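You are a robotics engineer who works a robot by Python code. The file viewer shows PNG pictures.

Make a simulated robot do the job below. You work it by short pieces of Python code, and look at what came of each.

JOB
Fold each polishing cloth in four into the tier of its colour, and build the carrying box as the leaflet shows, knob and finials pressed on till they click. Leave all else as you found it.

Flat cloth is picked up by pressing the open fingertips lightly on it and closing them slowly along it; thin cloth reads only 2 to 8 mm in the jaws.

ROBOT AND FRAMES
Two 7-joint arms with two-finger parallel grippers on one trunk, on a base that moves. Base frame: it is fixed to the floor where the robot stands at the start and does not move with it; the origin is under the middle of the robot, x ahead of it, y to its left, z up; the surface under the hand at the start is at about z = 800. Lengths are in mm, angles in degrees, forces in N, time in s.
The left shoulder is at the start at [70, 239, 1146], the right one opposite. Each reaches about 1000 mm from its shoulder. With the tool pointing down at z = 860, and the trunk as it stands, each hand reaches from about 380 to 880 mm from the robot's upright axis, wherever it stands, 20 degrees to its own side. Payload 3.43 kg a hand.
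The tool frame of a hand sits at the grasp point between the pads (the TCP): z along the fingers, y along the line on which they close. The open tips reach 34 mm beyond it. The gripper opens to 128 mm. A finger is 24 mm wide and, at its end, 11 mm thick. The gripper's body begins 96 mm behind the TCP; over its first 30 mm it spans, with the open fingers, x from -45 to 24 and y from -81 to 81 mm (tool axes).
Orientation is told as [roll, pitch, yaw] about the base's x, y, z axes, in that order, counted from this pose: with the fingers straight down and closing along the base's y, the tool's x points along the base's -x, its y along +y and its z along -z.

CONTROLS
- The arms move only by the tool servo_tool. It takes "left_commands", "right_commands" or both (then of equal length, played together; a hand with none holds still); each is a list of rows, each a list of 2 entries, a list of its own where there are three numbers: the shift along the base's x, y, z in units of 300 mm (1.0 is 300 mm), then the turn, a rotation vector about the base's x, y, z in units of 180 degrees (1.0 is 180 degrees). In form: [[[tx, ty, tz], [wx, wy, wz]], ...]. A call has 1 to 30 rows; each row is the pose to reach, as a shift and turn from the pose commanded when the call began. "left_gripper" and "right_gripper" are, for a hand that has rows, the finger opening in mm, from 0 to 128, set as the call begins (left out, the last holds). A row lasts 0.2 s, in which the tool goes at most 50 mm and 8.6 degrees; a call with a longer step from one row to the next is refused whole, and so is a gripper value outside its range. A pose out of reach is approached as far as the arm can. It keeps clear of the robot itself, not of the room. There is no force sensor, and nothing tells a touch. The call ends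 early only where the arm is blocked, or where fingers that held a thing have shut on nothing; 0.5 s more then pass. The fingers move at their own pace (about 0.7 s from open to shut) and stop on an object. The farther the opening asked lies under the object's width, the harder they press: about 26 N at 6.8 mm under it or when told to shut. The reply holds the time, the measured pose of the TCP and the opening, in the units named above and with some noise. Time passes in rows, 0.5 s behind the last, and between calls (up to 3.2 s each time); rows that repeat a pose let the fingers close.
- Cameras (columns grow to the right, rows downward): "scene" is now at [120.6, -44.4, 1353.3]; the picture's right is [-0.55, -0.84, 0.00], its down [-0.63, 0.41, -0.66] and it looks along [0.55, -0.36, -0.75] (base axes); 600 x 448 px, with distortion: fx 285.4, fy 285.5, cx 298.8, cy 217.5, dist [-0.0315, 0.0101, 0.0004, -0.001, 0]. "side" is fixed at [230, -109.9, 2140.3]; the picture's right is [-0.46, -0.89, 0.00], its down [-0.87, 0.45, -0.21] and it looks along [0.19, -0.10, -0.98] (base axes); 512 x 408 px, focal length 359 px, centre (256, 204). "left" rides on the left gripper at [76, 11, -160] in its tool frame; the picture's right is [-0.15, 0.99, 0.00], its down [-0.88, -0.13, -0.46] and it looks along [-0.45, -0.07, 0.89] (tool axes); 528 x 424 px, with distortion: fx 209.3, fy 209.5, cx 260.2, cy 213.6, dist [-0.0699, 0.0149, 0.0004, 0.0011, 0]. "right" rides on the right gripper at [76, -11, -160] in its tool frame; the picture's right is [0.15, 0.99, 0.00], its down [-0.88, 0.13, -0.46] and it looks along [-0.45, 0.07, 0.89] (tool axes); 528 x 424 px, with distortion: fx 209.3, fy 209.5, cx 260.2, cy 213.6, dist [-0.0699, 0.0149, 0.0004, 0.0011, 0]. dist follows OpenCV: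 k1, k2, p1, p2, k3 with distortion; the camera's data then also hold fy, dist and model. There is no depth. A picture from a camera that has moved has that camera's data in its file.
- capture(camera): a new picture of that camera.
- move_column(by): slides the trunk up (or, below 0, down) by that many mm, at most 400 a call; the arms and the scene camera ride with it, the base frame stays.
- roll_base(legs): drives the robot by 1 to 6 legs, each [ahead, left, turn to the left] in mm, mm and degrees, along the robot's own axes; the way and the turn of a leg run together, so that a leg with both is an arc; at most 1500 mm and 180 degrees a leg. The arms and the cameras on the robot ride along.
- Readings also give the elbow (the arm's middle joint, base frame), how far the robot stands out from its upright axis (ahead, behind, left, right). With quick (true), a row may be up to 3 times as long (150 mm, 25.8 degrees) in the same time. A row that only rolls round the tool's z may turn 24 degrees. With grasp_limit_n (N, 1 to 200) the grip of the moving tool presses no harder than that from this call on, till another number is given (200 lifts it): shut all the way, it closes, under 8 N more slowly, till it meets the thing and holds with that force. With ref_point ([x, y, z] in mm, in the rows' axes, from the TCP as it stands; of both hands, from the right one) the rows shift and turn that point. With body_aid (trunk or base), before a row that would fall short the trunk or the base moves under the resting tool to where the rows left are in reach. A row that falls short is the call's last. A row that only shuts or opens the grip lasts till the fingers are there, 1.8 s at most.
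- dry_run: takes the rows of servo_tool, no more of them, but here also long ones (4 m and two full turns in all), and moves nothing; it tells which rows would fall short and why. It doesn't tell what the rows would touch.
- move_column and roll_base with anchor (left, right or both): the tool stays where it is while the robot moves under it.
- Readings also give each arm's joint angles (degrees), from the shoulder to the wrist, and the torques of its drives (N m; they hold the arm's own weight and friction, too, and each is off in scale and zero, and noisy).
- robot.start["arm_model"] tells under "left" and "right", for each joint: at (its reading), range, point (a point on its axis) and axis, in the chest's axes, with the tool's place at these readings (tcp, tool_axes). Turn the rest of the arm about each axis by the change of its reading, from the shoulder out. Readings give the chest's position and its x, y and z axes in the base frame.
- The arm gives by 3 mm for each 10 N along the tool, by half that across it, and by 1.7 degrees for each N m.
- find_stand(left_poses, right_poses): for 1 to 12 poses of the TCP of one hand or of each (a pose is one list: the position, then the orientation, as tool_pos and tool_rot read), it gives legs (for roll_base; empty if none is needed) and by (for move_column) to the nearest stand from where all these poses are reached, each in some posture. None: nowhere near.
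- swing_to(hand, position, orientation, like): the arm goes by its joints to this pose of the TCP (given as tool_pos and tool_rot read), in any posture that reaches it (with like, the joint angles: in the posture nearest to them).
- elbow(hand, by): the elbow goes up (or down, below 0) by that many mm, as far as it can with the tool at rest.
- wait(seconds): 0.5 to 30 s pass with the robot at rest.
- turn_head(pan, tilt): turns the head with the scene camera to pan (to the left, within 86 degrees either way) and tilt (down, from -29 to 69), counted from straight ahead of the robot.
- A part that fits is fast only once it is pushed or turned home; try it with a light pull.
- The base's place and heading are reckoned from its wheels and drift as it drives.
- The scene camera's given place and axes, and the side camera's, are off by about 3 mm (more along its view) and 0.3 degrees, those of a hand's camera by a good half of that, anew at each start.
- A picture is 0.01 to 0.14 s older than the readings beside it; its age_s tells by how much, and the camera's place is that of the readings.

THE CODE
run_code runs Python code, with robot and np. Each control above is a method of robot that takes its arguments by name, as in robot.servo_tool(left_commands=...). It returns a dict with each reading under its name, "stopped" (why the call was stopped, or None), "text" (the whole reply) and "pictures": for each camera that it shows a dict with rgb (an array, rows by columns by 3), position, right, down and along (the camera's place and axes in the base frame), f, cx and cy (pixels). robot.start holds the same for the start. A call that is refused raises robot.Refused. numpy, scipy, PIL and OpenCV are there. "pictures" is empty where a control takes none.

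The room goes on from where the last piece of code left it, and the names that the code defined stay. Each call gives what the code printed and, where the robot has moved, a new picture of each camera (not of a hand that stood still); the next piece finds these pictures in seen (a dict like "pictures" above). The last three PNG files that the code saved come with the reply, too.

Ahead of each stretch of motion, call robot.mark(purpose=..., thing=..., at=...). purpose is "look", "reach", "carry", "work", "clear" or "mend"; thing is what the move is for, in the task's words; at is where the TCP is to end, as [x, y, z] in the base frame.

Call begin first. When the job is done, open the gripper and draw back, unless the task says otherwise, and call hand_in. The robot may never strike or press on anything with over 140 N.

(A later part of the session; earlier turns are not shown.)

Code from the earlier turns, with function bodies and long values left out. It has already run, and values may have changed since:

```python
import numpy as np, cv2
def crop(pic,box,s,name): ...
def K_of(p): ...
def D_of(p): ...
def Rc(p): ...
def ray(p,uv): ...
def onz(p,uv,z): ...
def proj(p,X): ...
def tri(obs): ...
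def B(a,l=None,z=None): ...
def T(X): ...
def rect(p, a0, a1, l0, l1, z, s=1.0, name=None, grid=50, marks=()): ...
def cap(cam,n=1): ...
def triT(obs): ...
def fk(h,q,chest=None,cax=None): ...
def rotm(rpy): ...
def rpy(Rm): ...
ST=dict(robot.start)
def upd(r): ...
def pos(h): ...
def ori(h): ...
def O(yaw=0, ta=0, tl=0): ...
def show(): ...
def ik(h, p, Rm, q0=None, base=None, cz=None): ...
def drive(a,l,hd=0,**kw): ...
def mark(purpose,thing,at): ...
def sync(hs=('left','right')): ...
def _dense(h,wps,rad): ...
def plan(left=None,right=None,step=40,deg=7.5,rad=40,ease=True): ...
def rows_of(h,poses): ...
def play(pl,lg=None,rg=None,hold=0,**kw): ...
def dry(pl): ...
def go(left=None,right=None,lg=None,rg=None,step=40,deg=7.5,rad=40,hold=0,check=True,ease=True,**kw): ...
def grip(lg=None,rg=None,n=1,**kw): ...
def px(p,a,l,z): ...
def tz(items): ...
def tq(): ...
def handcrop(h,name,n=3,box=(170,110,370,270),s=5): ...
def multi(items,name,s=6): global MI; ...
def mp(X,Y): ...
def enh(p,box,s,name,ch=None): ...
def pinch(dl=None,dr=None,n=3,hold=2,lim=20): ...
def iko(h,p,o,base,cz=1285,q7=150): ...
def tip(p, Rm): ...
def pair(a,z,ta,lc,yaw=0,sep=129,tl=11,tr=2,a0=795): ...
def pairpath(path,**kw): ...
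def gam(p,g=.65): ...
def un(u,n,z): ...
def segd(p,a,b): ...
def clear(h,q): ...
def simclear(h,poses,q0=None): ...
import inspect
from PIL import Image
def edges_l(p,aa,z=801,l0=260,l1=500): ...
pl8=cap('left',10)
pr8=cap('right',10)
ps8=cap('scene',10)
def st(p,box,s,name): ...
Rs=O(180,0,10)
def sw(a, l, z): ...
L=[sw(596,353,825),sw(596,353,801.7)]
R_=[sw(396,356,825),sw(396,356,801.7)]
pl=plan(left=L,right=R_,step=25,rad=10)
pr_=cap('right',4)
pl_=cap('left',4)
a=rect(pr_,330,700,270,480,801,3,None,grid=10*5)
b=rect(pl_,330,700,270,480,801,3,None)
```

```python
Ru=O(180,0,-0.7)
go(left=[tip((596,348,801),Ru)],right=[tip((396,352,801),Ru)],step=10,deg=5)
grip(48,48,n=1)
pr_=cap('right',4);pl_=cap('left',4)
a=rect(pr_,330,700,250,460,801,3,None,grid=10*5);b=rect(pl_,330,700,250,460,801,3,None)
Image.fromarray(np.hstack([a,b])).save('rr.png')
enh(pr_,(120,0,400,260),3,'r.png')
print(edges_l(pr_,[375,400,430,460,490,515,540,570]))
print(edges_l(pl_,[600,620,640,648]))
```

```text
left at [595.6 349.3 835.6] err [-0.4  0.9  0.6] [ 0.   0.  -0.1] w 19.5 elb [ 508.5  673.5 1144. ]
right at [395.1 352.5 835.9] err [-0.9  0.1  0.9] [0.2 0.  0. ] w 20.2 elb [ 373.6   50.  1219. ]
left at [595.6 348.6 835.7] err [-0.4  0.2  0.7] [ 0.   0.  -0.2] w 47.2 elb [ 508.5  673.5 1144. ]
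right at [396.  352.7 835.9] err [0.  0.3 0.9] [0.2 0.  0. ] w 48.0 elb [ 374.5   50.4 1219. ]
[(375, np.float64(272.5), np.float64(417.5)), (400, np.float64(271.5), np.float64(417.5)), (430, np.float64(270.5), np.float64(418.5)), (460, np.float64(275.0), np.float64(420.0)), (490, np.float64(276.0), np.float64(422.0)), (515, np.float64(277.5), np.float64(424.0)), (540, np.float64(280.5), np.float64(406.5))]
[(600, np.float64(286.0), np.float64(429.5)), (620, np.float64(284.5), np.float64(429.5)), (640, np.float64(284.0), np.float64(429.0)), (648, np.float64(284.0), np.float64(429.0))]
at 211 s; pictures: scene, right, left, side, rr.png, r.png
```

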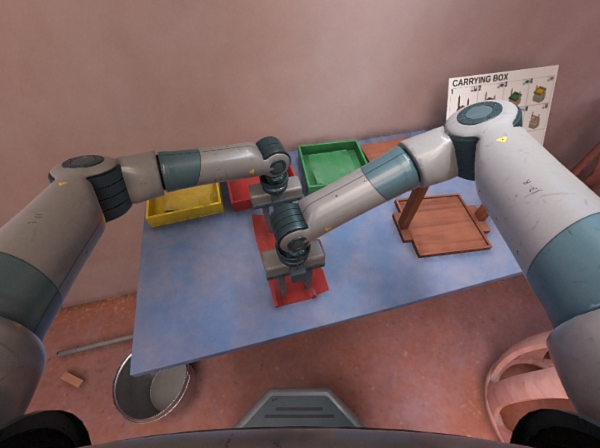

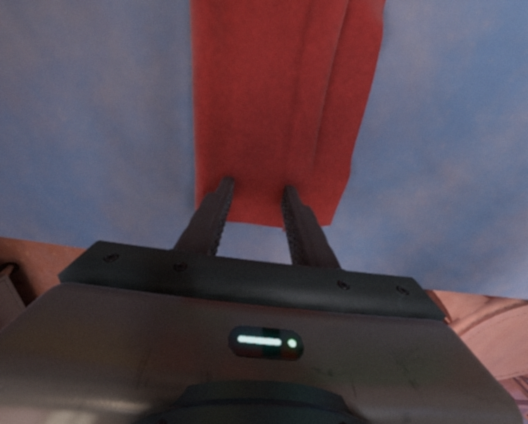

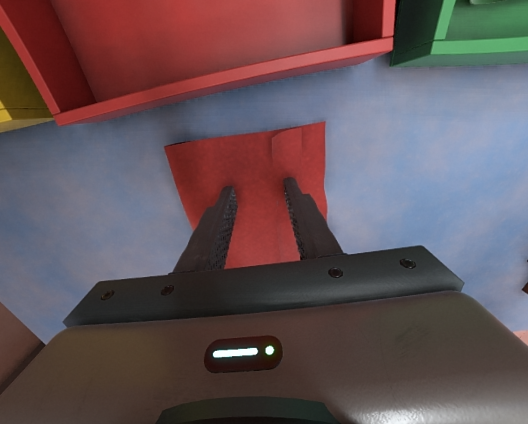

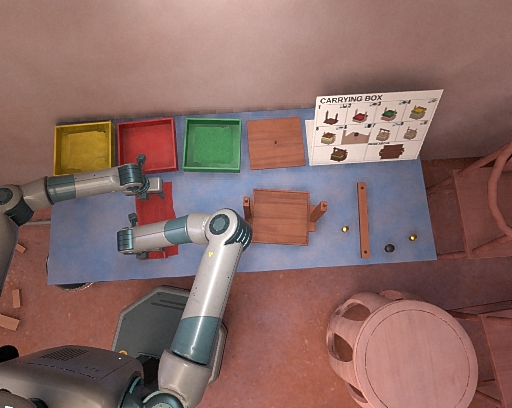

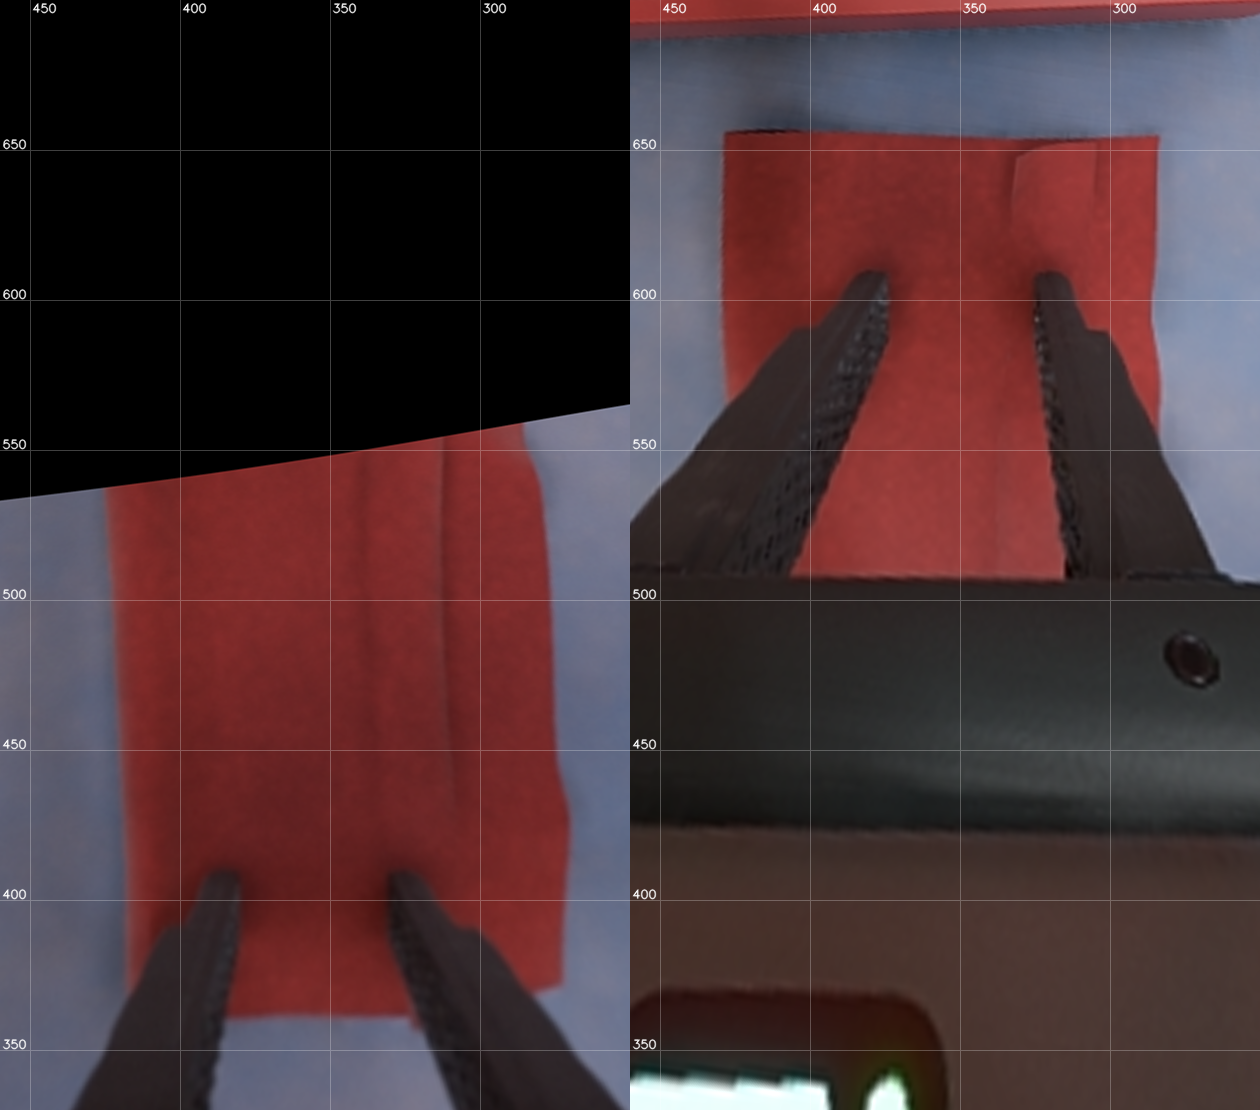

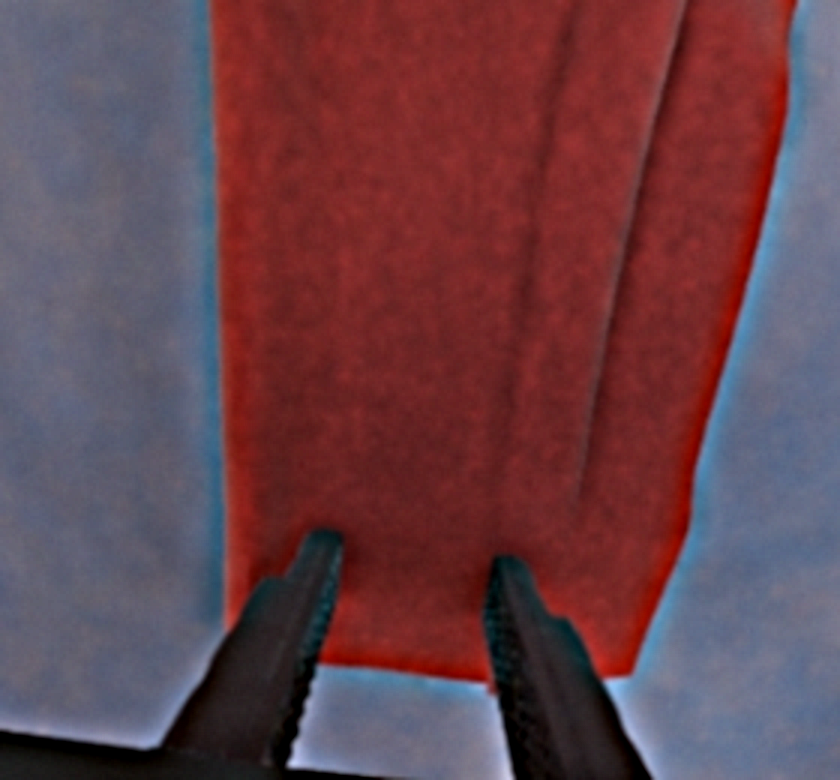

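```python
Rc=O(182.9,0,-0.8)
pL=(625,413.5);pR=(385,402)
mark('mend','red polishing cloth: pinch the crease',tip((*pR,800.3),Rc)[0])
go(left=[tip((598,350,822),Rc),tip((*pL,826),Rc)],right=[tip((395,354,822),Rc),tip((*pR,826),Rc)],step=30,rad=12)
pr_=cap('right',4);pl_=cap('left',4)
a=rect(pr_,330,700,250,460,801,3,None,grid=10*5);b=rect(pl_,330,700,250,460,801,3,None)
Image.fromarray(np.hstack([a,b])).save('rr.png')
print(edges_l(pr_,[375,400,430,460,490,515,540,570]))
print(edges_l(pl_,[600,620,640,648]))
```

```text
left at [624.6 414.9 859.8] err [-0.4  1.  -0.2] [-0.   0.1 -0.2] w 47.5 elb [ 510.  732. 1162.]
right at [384.8 402.2 860.1] err [-0.2 -0.3  0.1] [ 0.1  0.2 -0.3] w 48.2 elb [ 390.1   94.4 1230. ]
Traceback (most recent call last):
  File "code77", line 6, in <module>
    a=rect(pr_,330,700,250,460,801,3,None,grid=10*5);b=rect(pl_,330,700,250,460,801,3,None)
  File "code3", line 15, in rect
    uv=np.nan_to_num(proj(p,X),nan=-10).astype(np.float32)
                     ~~~~^^^^^
  File "code2", line 19, in proj
    c=(X.reshape(-1,3)-p['position'])@Rc(p).T
                                      ~~^^^
TypeError: 'numpy.ndarray' object is not callable
at 212 s; pictures: scene, right, left, side
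```

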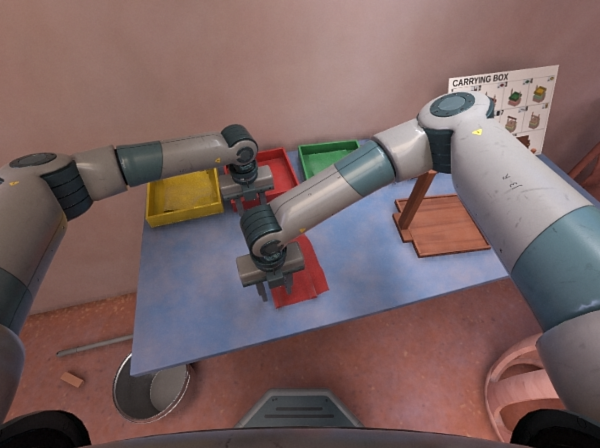

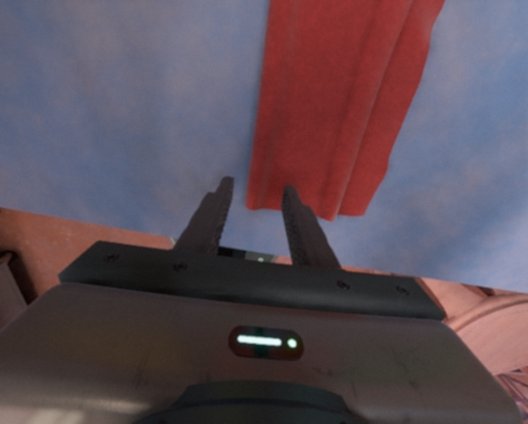

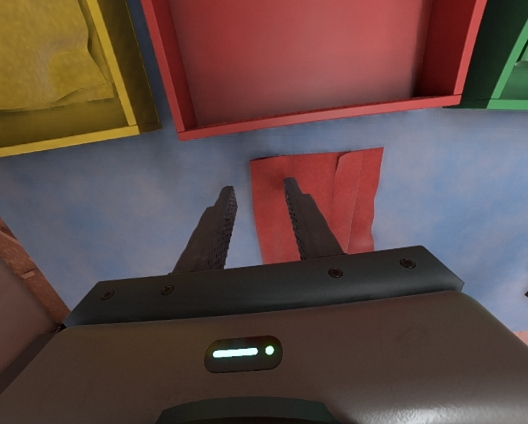

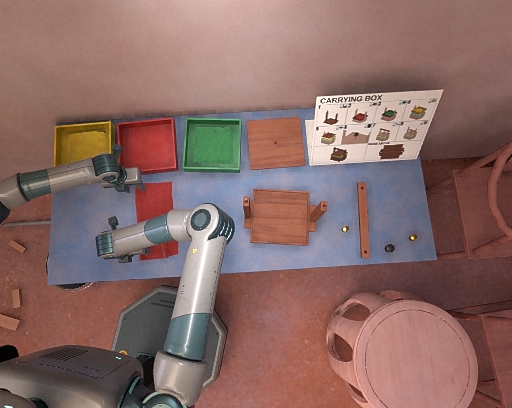

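```python
Rcr=O(182.9,0,-0.8)
def Rc(p): return np.array([p['right'],p['down'],p['along']],float)
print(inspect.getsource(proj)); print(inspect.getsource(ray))
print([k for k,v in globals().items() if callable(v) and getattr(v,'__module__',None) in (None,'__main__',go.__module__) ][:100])
a=rect(pr_,330,700,250,460,801,3,None,grid=10*5);b=rect(pl_,330,700,250,460,801,3,None)
Image.fromarray(np.hstack([a,b])).save('rr.png')
print(edges_l(pr_,[375,400,430,460,490,515,540,570]))
print(edges_l(pl_,[600,620,640,648]))
st(pl_,(310,135,400,260),8,'l.png'); st(pr_,(300,110,400,230),8,'r.png')
```

```text
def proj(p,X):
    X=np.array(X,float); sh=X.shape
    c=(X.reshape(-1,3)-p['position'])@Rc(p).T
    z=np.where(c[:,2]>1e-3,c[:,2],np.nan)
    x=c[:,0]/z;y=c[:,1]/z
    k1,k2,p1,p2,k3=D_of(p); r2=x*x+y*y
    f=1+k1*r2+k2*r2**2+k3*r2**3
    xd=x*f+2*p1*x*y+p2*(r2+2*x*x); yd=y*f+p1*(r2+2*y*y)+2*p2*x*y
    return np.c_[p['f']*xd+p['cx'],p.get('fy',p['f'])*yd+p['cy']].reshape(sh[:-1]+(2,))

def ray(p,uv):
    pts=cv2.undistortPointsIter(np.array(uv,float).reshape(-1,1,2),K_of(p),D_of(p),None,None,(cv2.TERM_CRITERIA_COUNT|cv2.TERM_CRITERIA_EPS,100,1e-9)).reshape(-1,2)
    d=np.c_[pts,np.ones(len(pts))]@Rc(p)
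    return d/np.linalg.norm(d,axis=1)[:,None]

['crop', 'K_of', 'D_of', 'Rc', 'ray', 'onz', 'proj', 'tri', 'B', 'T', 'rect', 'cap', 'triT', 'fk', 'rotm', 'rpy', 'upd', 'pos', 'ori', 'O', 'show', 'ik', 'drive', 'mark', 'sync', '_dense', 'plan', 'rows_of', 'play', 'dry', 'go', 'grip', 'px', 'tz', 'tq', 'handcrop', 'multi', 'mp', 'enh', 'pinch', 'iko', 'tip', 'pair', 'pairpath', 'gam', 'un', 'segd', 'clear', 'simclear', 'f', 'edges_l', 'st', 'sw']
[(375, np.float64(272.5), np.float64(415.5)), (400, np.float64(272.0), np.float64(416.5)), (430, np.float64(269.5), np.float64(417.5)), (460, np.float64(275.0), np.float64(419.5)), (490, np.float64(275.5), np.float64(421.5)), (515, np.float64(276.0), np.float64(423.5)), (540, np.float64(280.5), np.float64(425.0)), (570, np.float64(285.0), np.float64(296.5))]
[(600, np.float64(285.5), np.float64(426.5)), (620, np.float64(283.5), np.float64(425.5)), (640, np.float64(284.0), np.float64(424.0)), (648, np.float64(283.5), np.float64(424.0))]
at 212 s; pictures: rr.png, l.png, r.png
```

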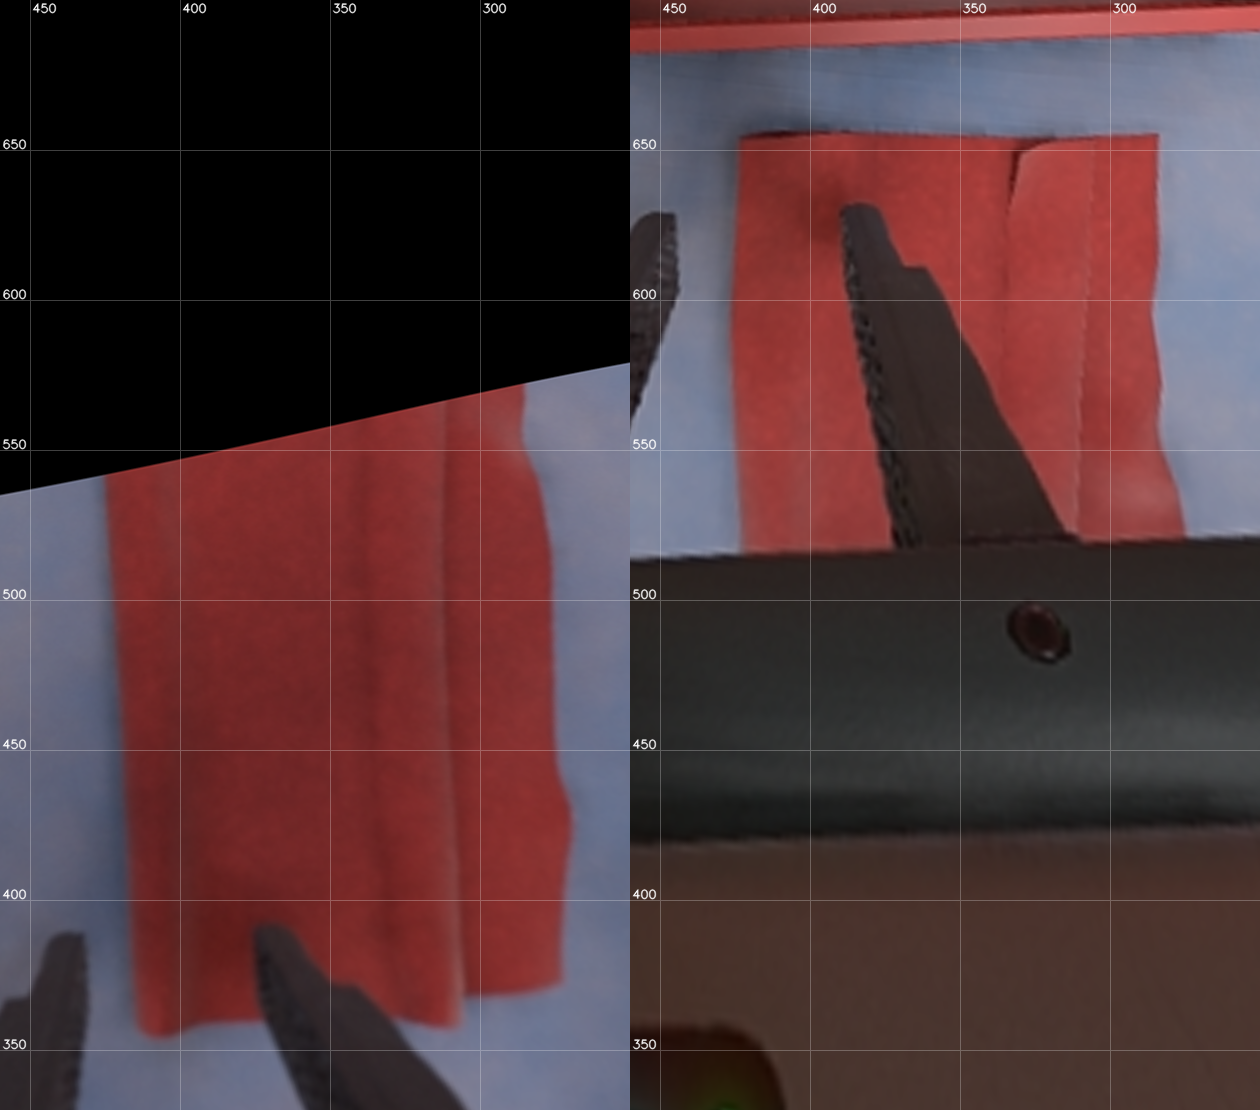

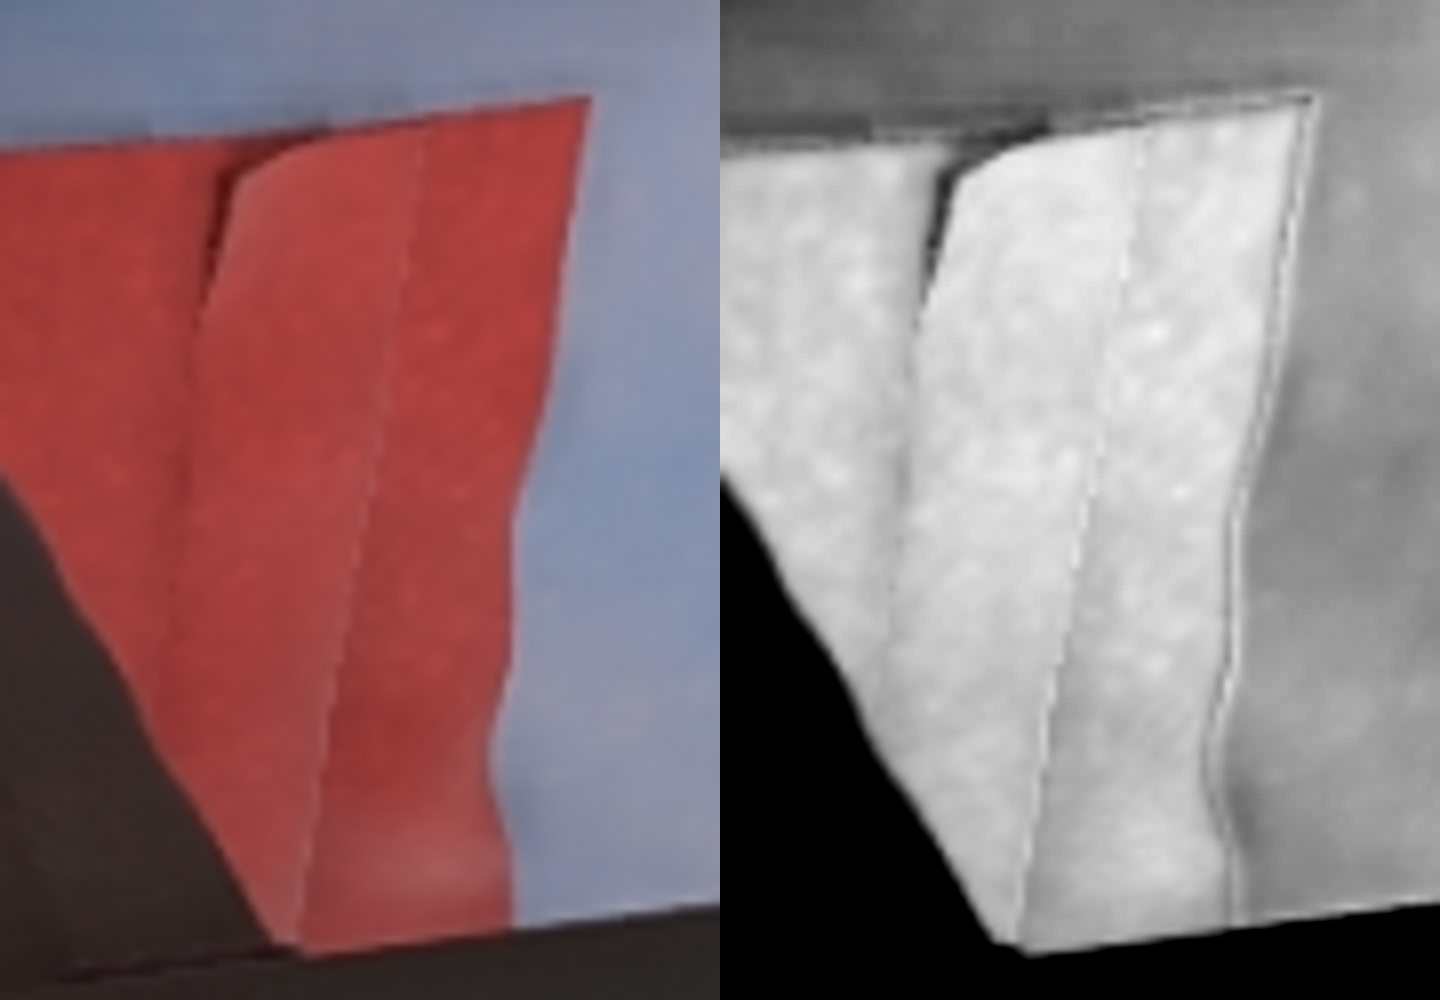

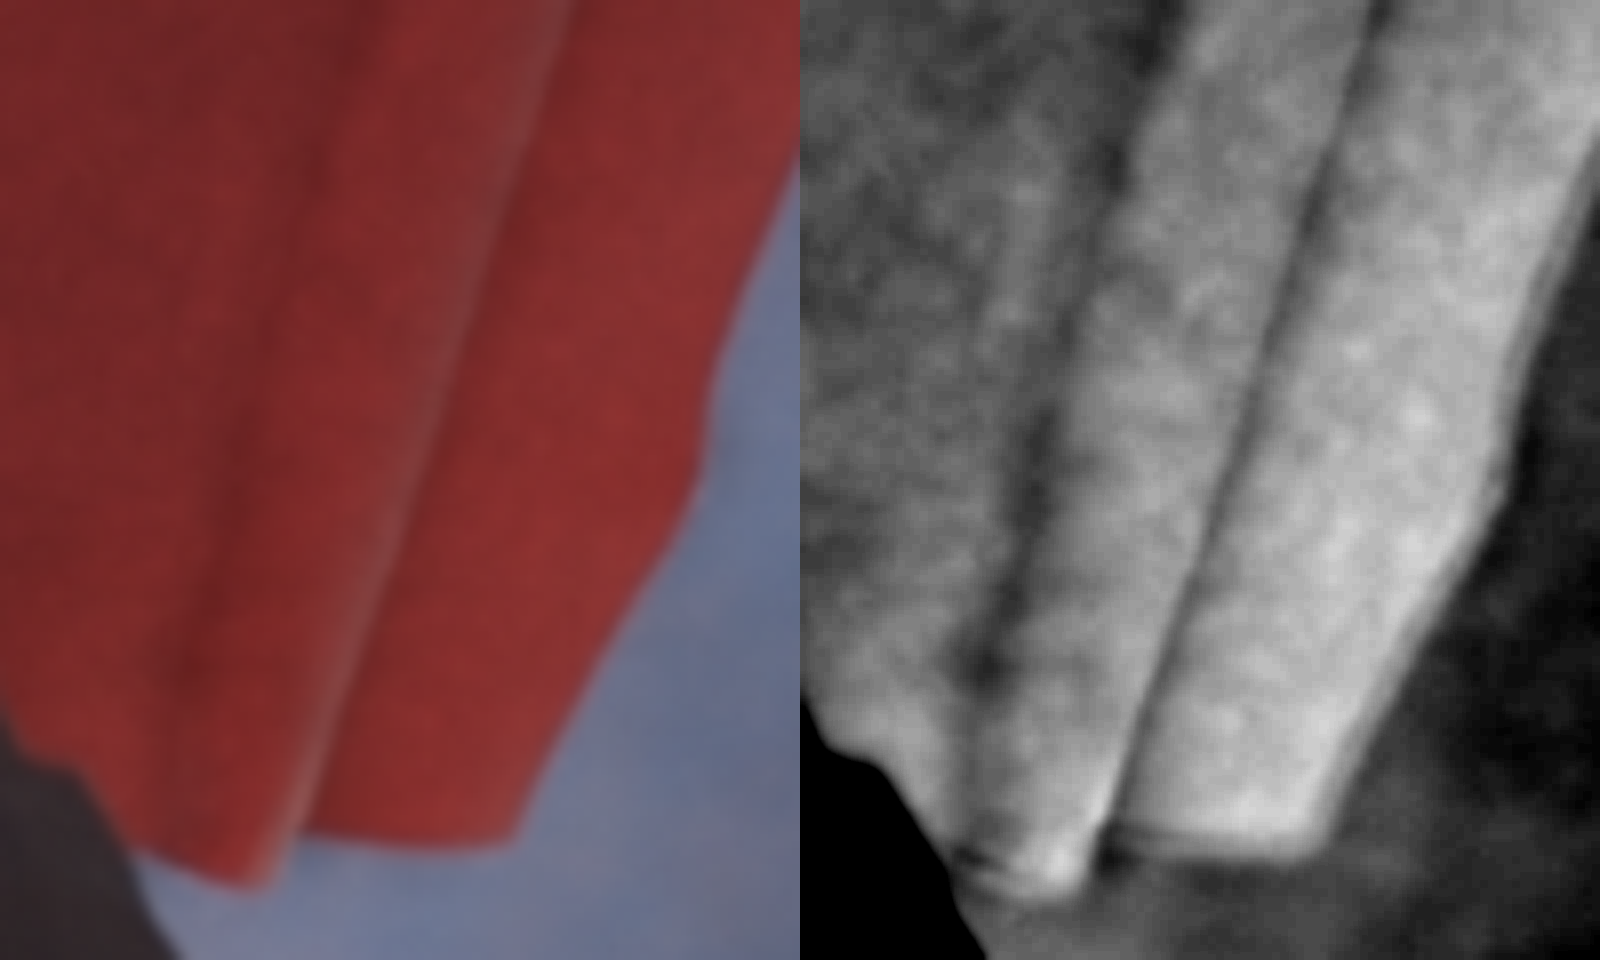

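```python
pL=(625,411.5);pR=(385,401)
go(left=[tip((*pL,812),Rcr),tip((*pL,800.2),Rcr)],right=[tip((*pR,812),Rcr),tip((*pR,800.0),Rcr)],lg=40,rg=40,step=12,rad=3)
grip(0,0,n=5,grasp_limit_n=20)
pr_=cap('right',4);pl_=cap('left',4)
a=rect(pr_,330,700,250,460,801,3,None,grid=10*5);b=rect(pl_,330,700,250,460,801,3,None)
Image.fromarray(np.hstack([a,b])).save('rr.png')
print(edges_l(pr_,[375,400,430,460,490,515,540,570]))
print(edges_l(pl_,[600,620,640,648]))
enh(pr_,(190,0,470,260),3,'r.png');enh(pl_,(200,120,420,280),4,'l.png')
```

```text
left at [624.6 412.9 835.1] err [-0.4  0.9  0.9] [-0.   0.1 -0.2] w 39.5 elb [ 506.1  726.  1148. ]
right at [384.7 402.5 835.2] err [-0.3  1.   1.2] [-0.   0.2 -0.2] w 40.2 elb [ 387.9   96.8 1211. ]
left at [624.8 413.3 835.2] err [-0.2  1.3  1. ] [-0.1 -0.1  0.1] w 11.0 elb [ 505.7  726.9 1148. ]
right at [384.8 402.8 835.3] err [-0.2  1.4  1.3] [ 0.2  0.3 -0.3] w 2.0 elb [ 387.9   96.8 1211. ]
[(375, np.float64(274.5), np.float64(378.0)), (400, np.float64(274.5), np.float64(405.5)), (430, np.float64(272.5), np.float64(409.5)), (460, np.float64(278.5), np.float64(413.5)), (490, np.float64(280.0), np.float64(417.5)), (515, np.float64(281.5), np.float64(419.5)), (540, np.float64(286.5), np.float64(389.0))]
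[(600, np.float64(294.0), np.float64(421.0)), (620, np.float64(292.5), np.float64(420.0)), (640, np.float64(294.0), np.float64(421.0)), (648, np.float64(294.5), np.float64(420.5))]
at 216 s; pictures: scene, right, left, side, rr.png, r.png, l.png
```

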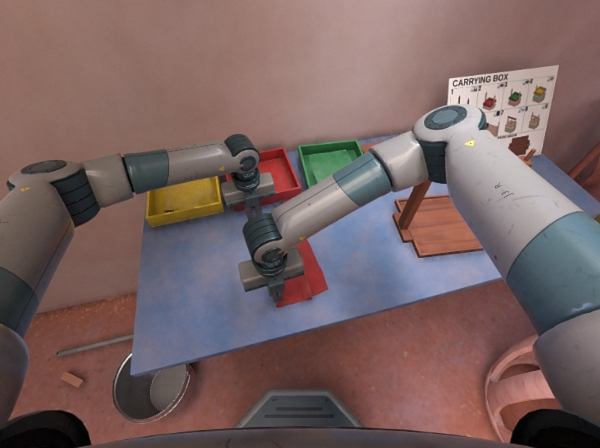

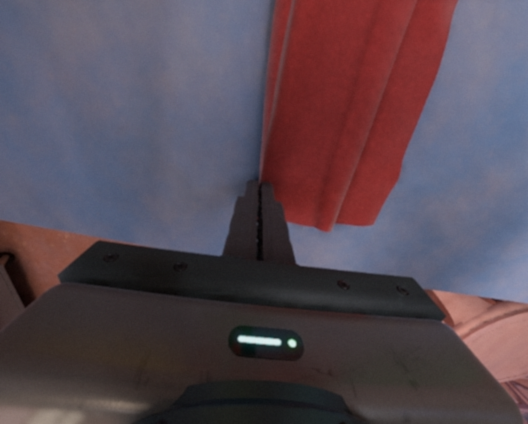

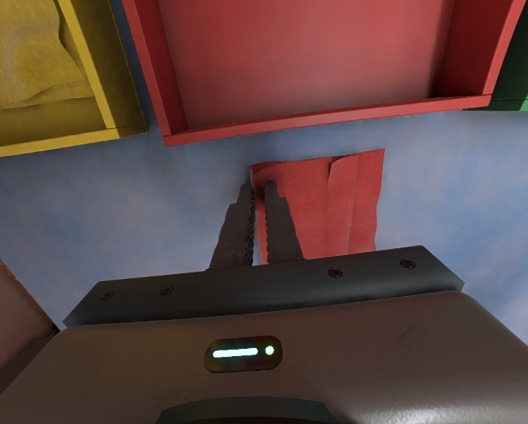

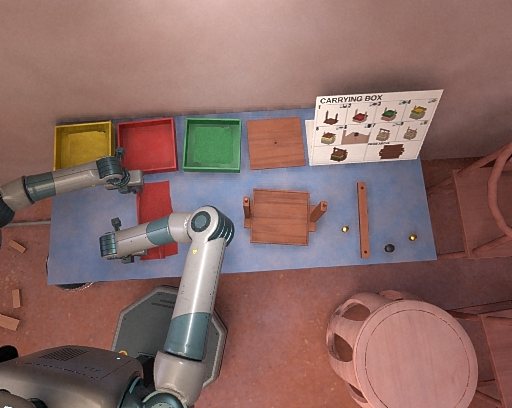

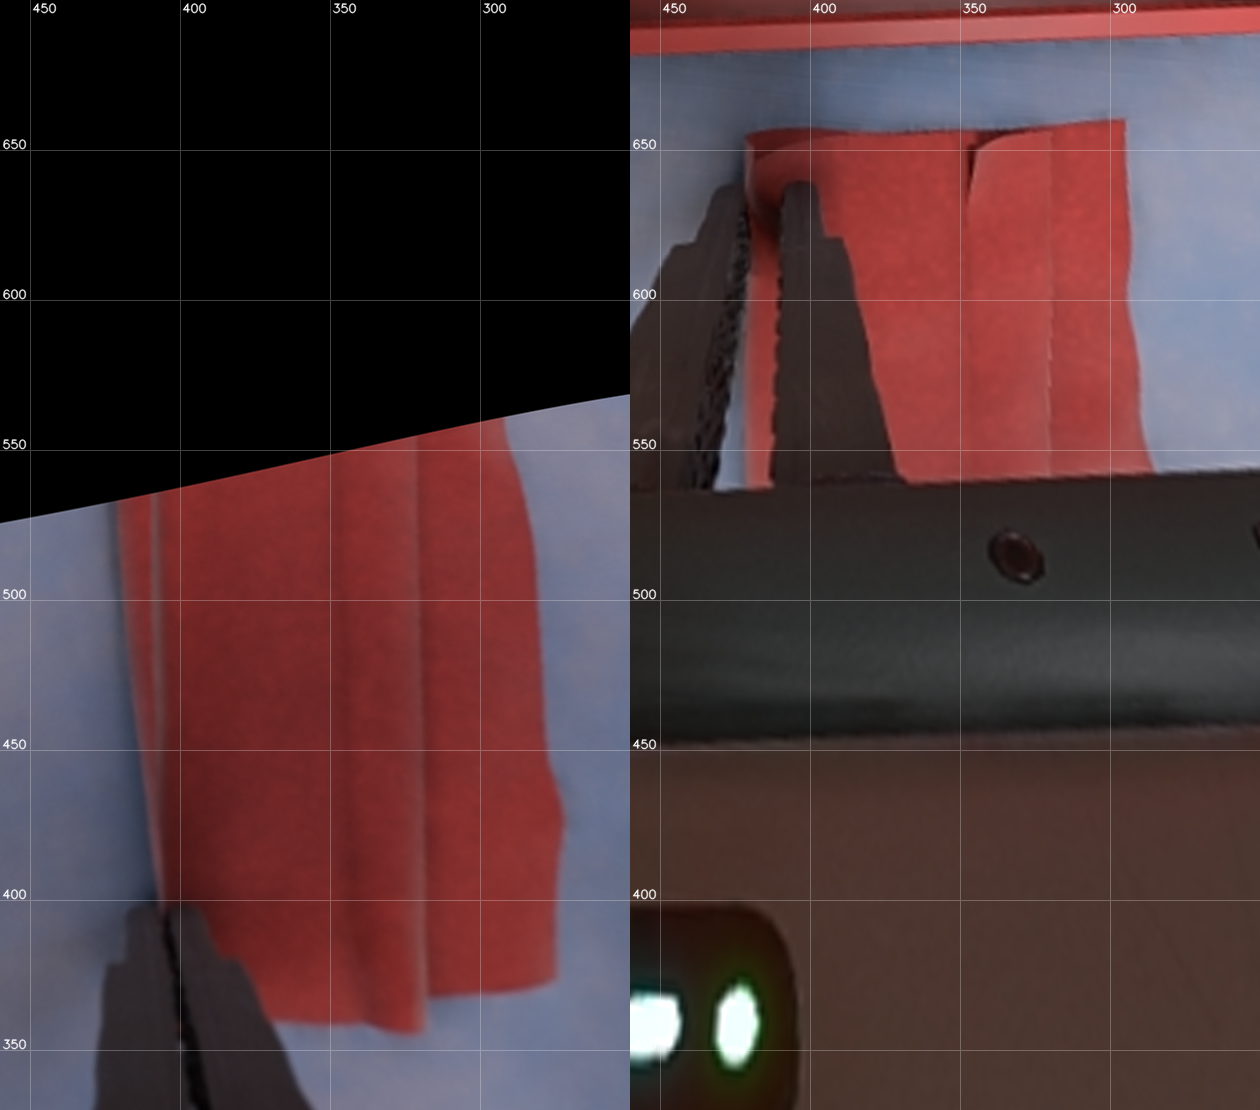

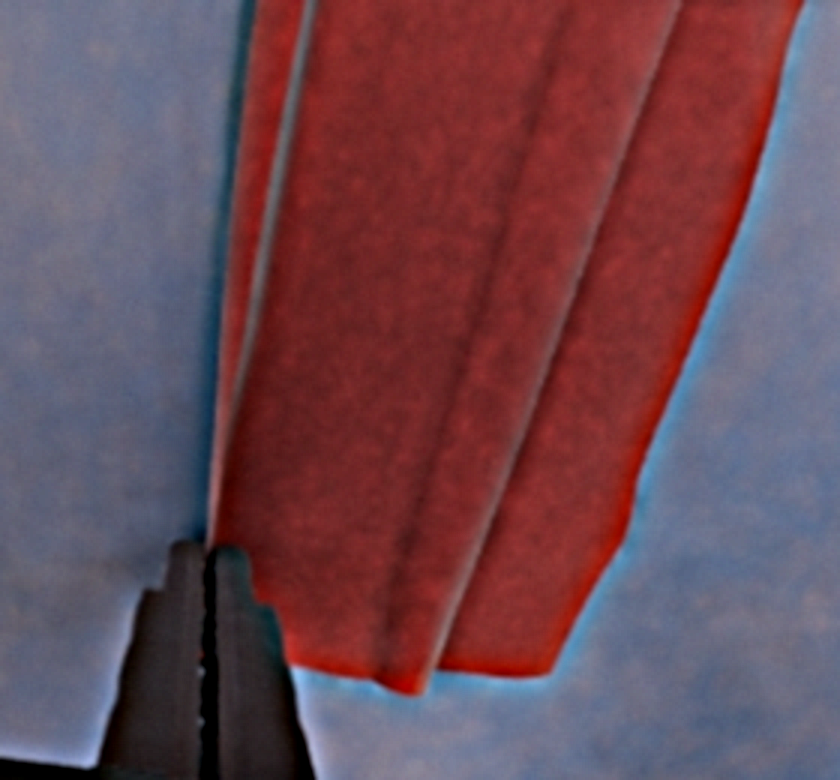

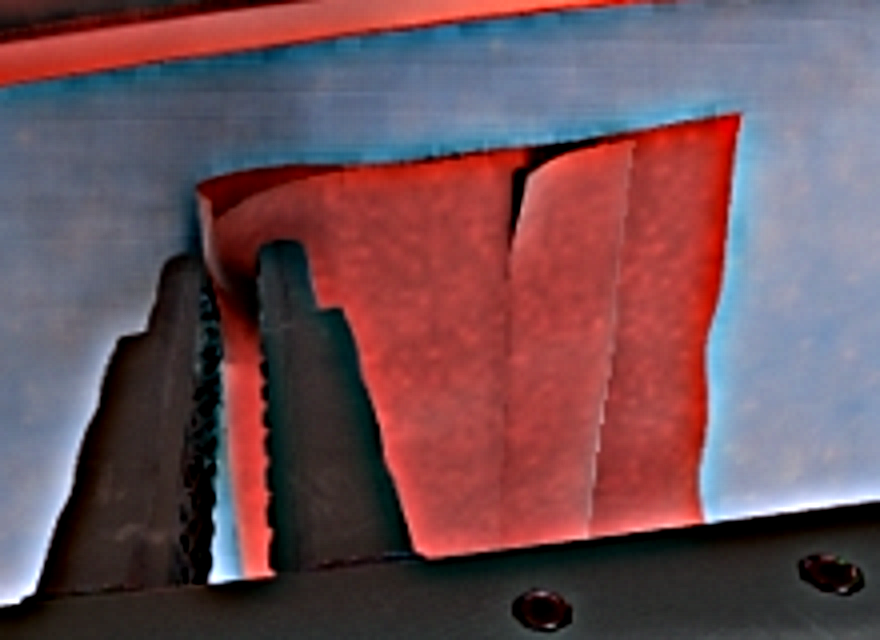

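```python
go(left=[tip((625,412,802),Rcr)],right=[tip((385,401.5,801.5),Rcr)],lg=0,rg=0,hold=1,grasp_limit_n=200)
if ST['left_gripper_width']<4:
    mark('mend','red polishing cloth: let it hang so the hem opens',(385,345,990))
    W=[(402,840),(375,900),(345,950)]
    pl=plan(left=[tip((625,l+10,z),Rcr) for l,z in W],right=[tip((385,l,z),Rcr) for l,z in W],step=22,rad=30)
    print(dry(pl));simclear('right',pl['right'])
    play(pl)
pr_=cap('right',4);pl_=cap('left',4);ps=cap('scene',6)
enh(pr_,(130,0,410,260),3,'r.png');enh(pl_,(160,120,380,280),4,'l.png');enh(ps,(220,180,380,330),6,'s.png')
```

```text
left at [624.8 413.6 835.9] err [-0.2  1.1 -0.1] [-0.1 -0.   0.1] w 9.0 elb [ 505.3  727.8 1148. ]
right at [384.6 402.7 835.7] err [-0.4  0.7  0.2] [ 0.1  0.4 -0.3] w 2.0 elb [ 387.9   96.8 1211. ]
at 218 s; pictures: scene, side, r.png, l.png, s.png
```

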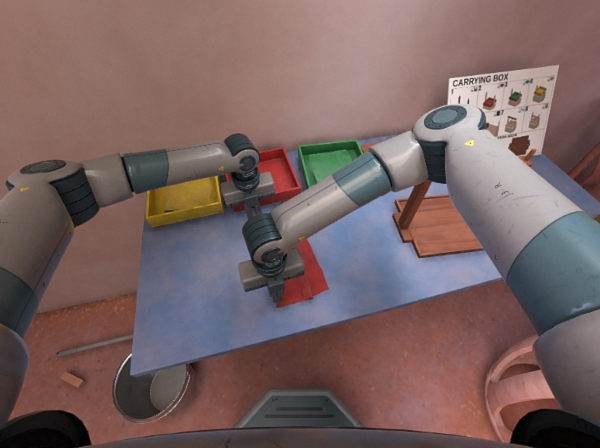

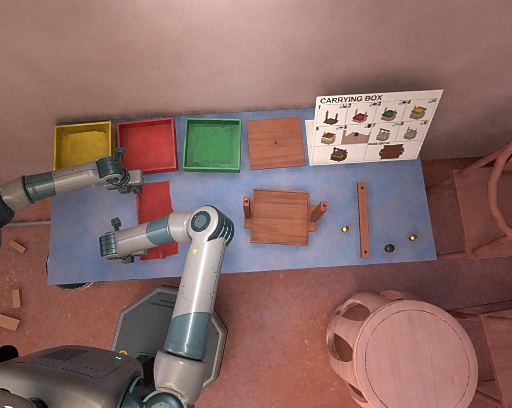

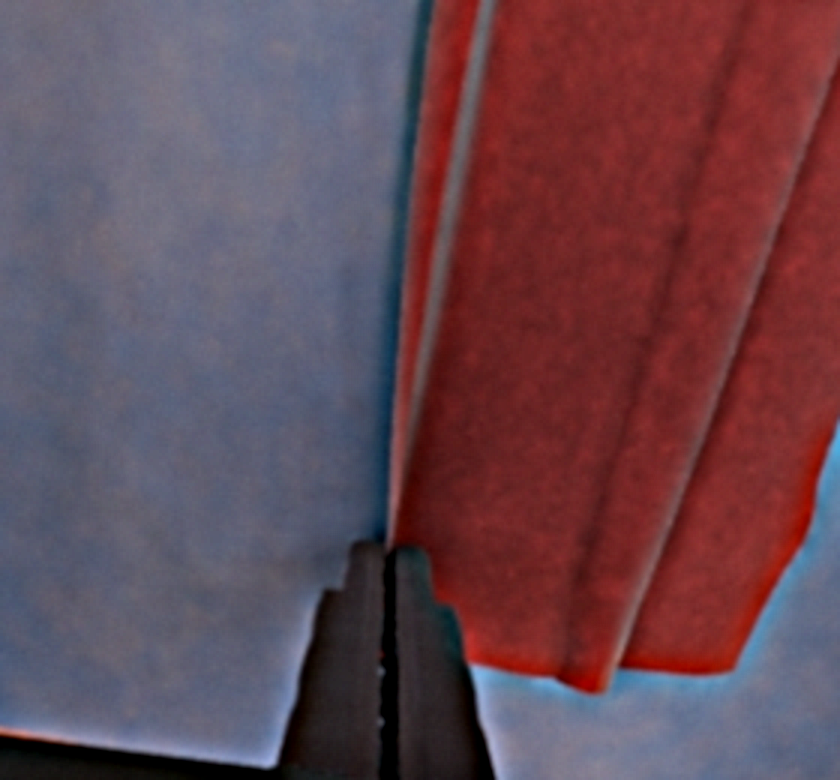

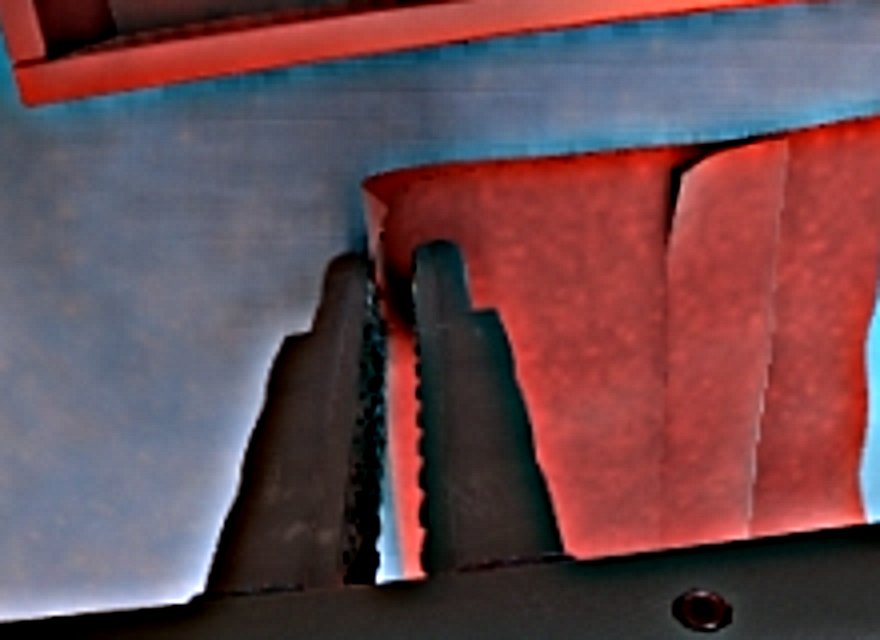

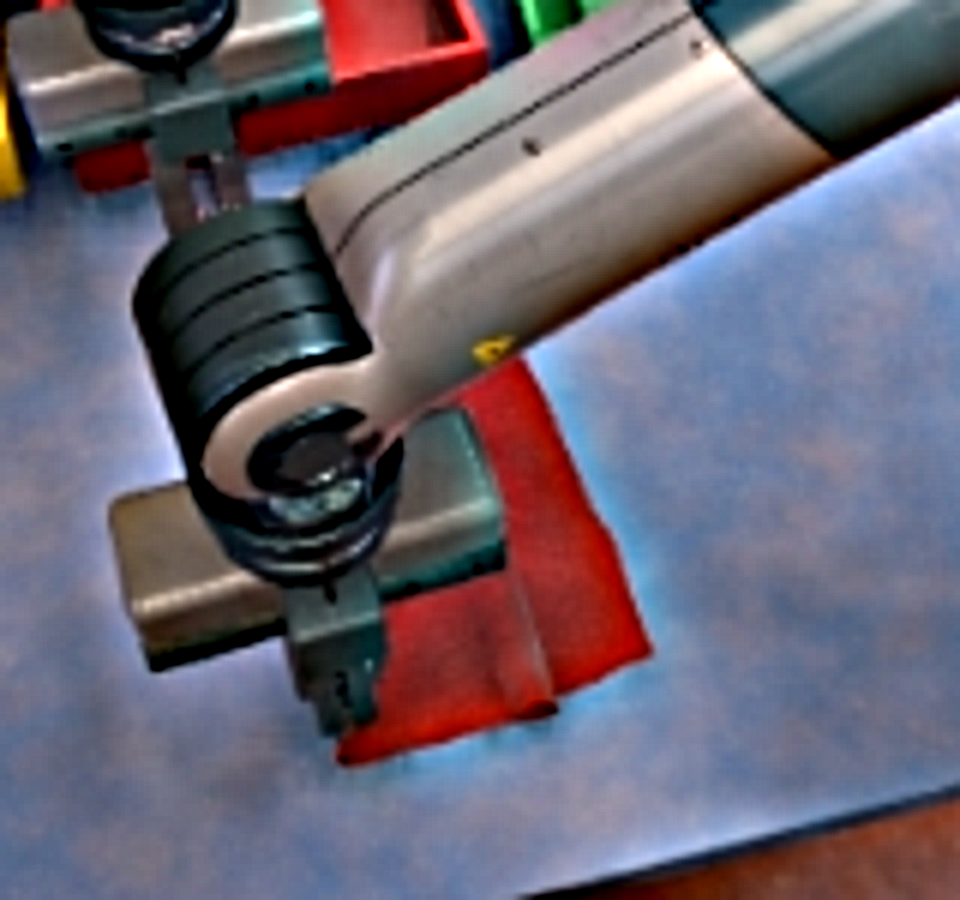

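```python
mark('mend','red polishing cloth: let it hang so the hem opens',(385,345,990))
W=[(401,840),(375,900),(345,955)]
pl=plan(left=[tip((625,l+10,z),Rcr) for l,z in W],right=[tip((385,l,z),Rcr) for l,z in W],step=22,rad=30)
print(dry(pl));simclear('right',pl['right'])
play(pl)
pr_=cap('right',4);pl_=cap('left',4);ps=cap('scene',6)
enh(pr_,(130,0,410,260),3,'r.png');enh(pl_,(160,120,380,280),4,'l.png');enh(ps,(220,180,380,330),6,'s.png')
```

```text
every row is in reach
0 [385.  401.8 846.9] [  83.    4. -116.  111. -107.   69.   94.] 0.0 ((144, 'upper'), array([ 390.1,   95.6, 1218.8]))
3 [385.  387.3 906.7] [  89.    7. -113.  116. -102.   71.   94.] 0.0 ((170, 'upper'), array([ 388.8,   74.8, 1263.3]))
6 [385.  359.9 962.6] [  94.   12. -109.  121.  -96.   73.   91.] 0.0 ((205, 'upper'), array([ 377.2,   42.8, 1306.3]))
8 [385.  345.5 989. ] [  97.   14. -108.  122.  -93.   74.   90.] 0.0 ((224, 'upper'), array([ 368.5,   26.6, 1326.2]))
left at [624.5 355.8 988.9] err [-0.5  0.3 -0.1] [-0.1  0.1  0.1] w 2.0 elb [ 528.8  686.8 1231. ]
right at [385.1 345.6 989.5] err [0.1 0.1 0.5] [ 0.1  0.4 -0.3] w 2.0 elb [ 367.5   26.6 1329. ]
at 222 s; pictures: scene, right, left, side, r.png, l.png, s.png
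```

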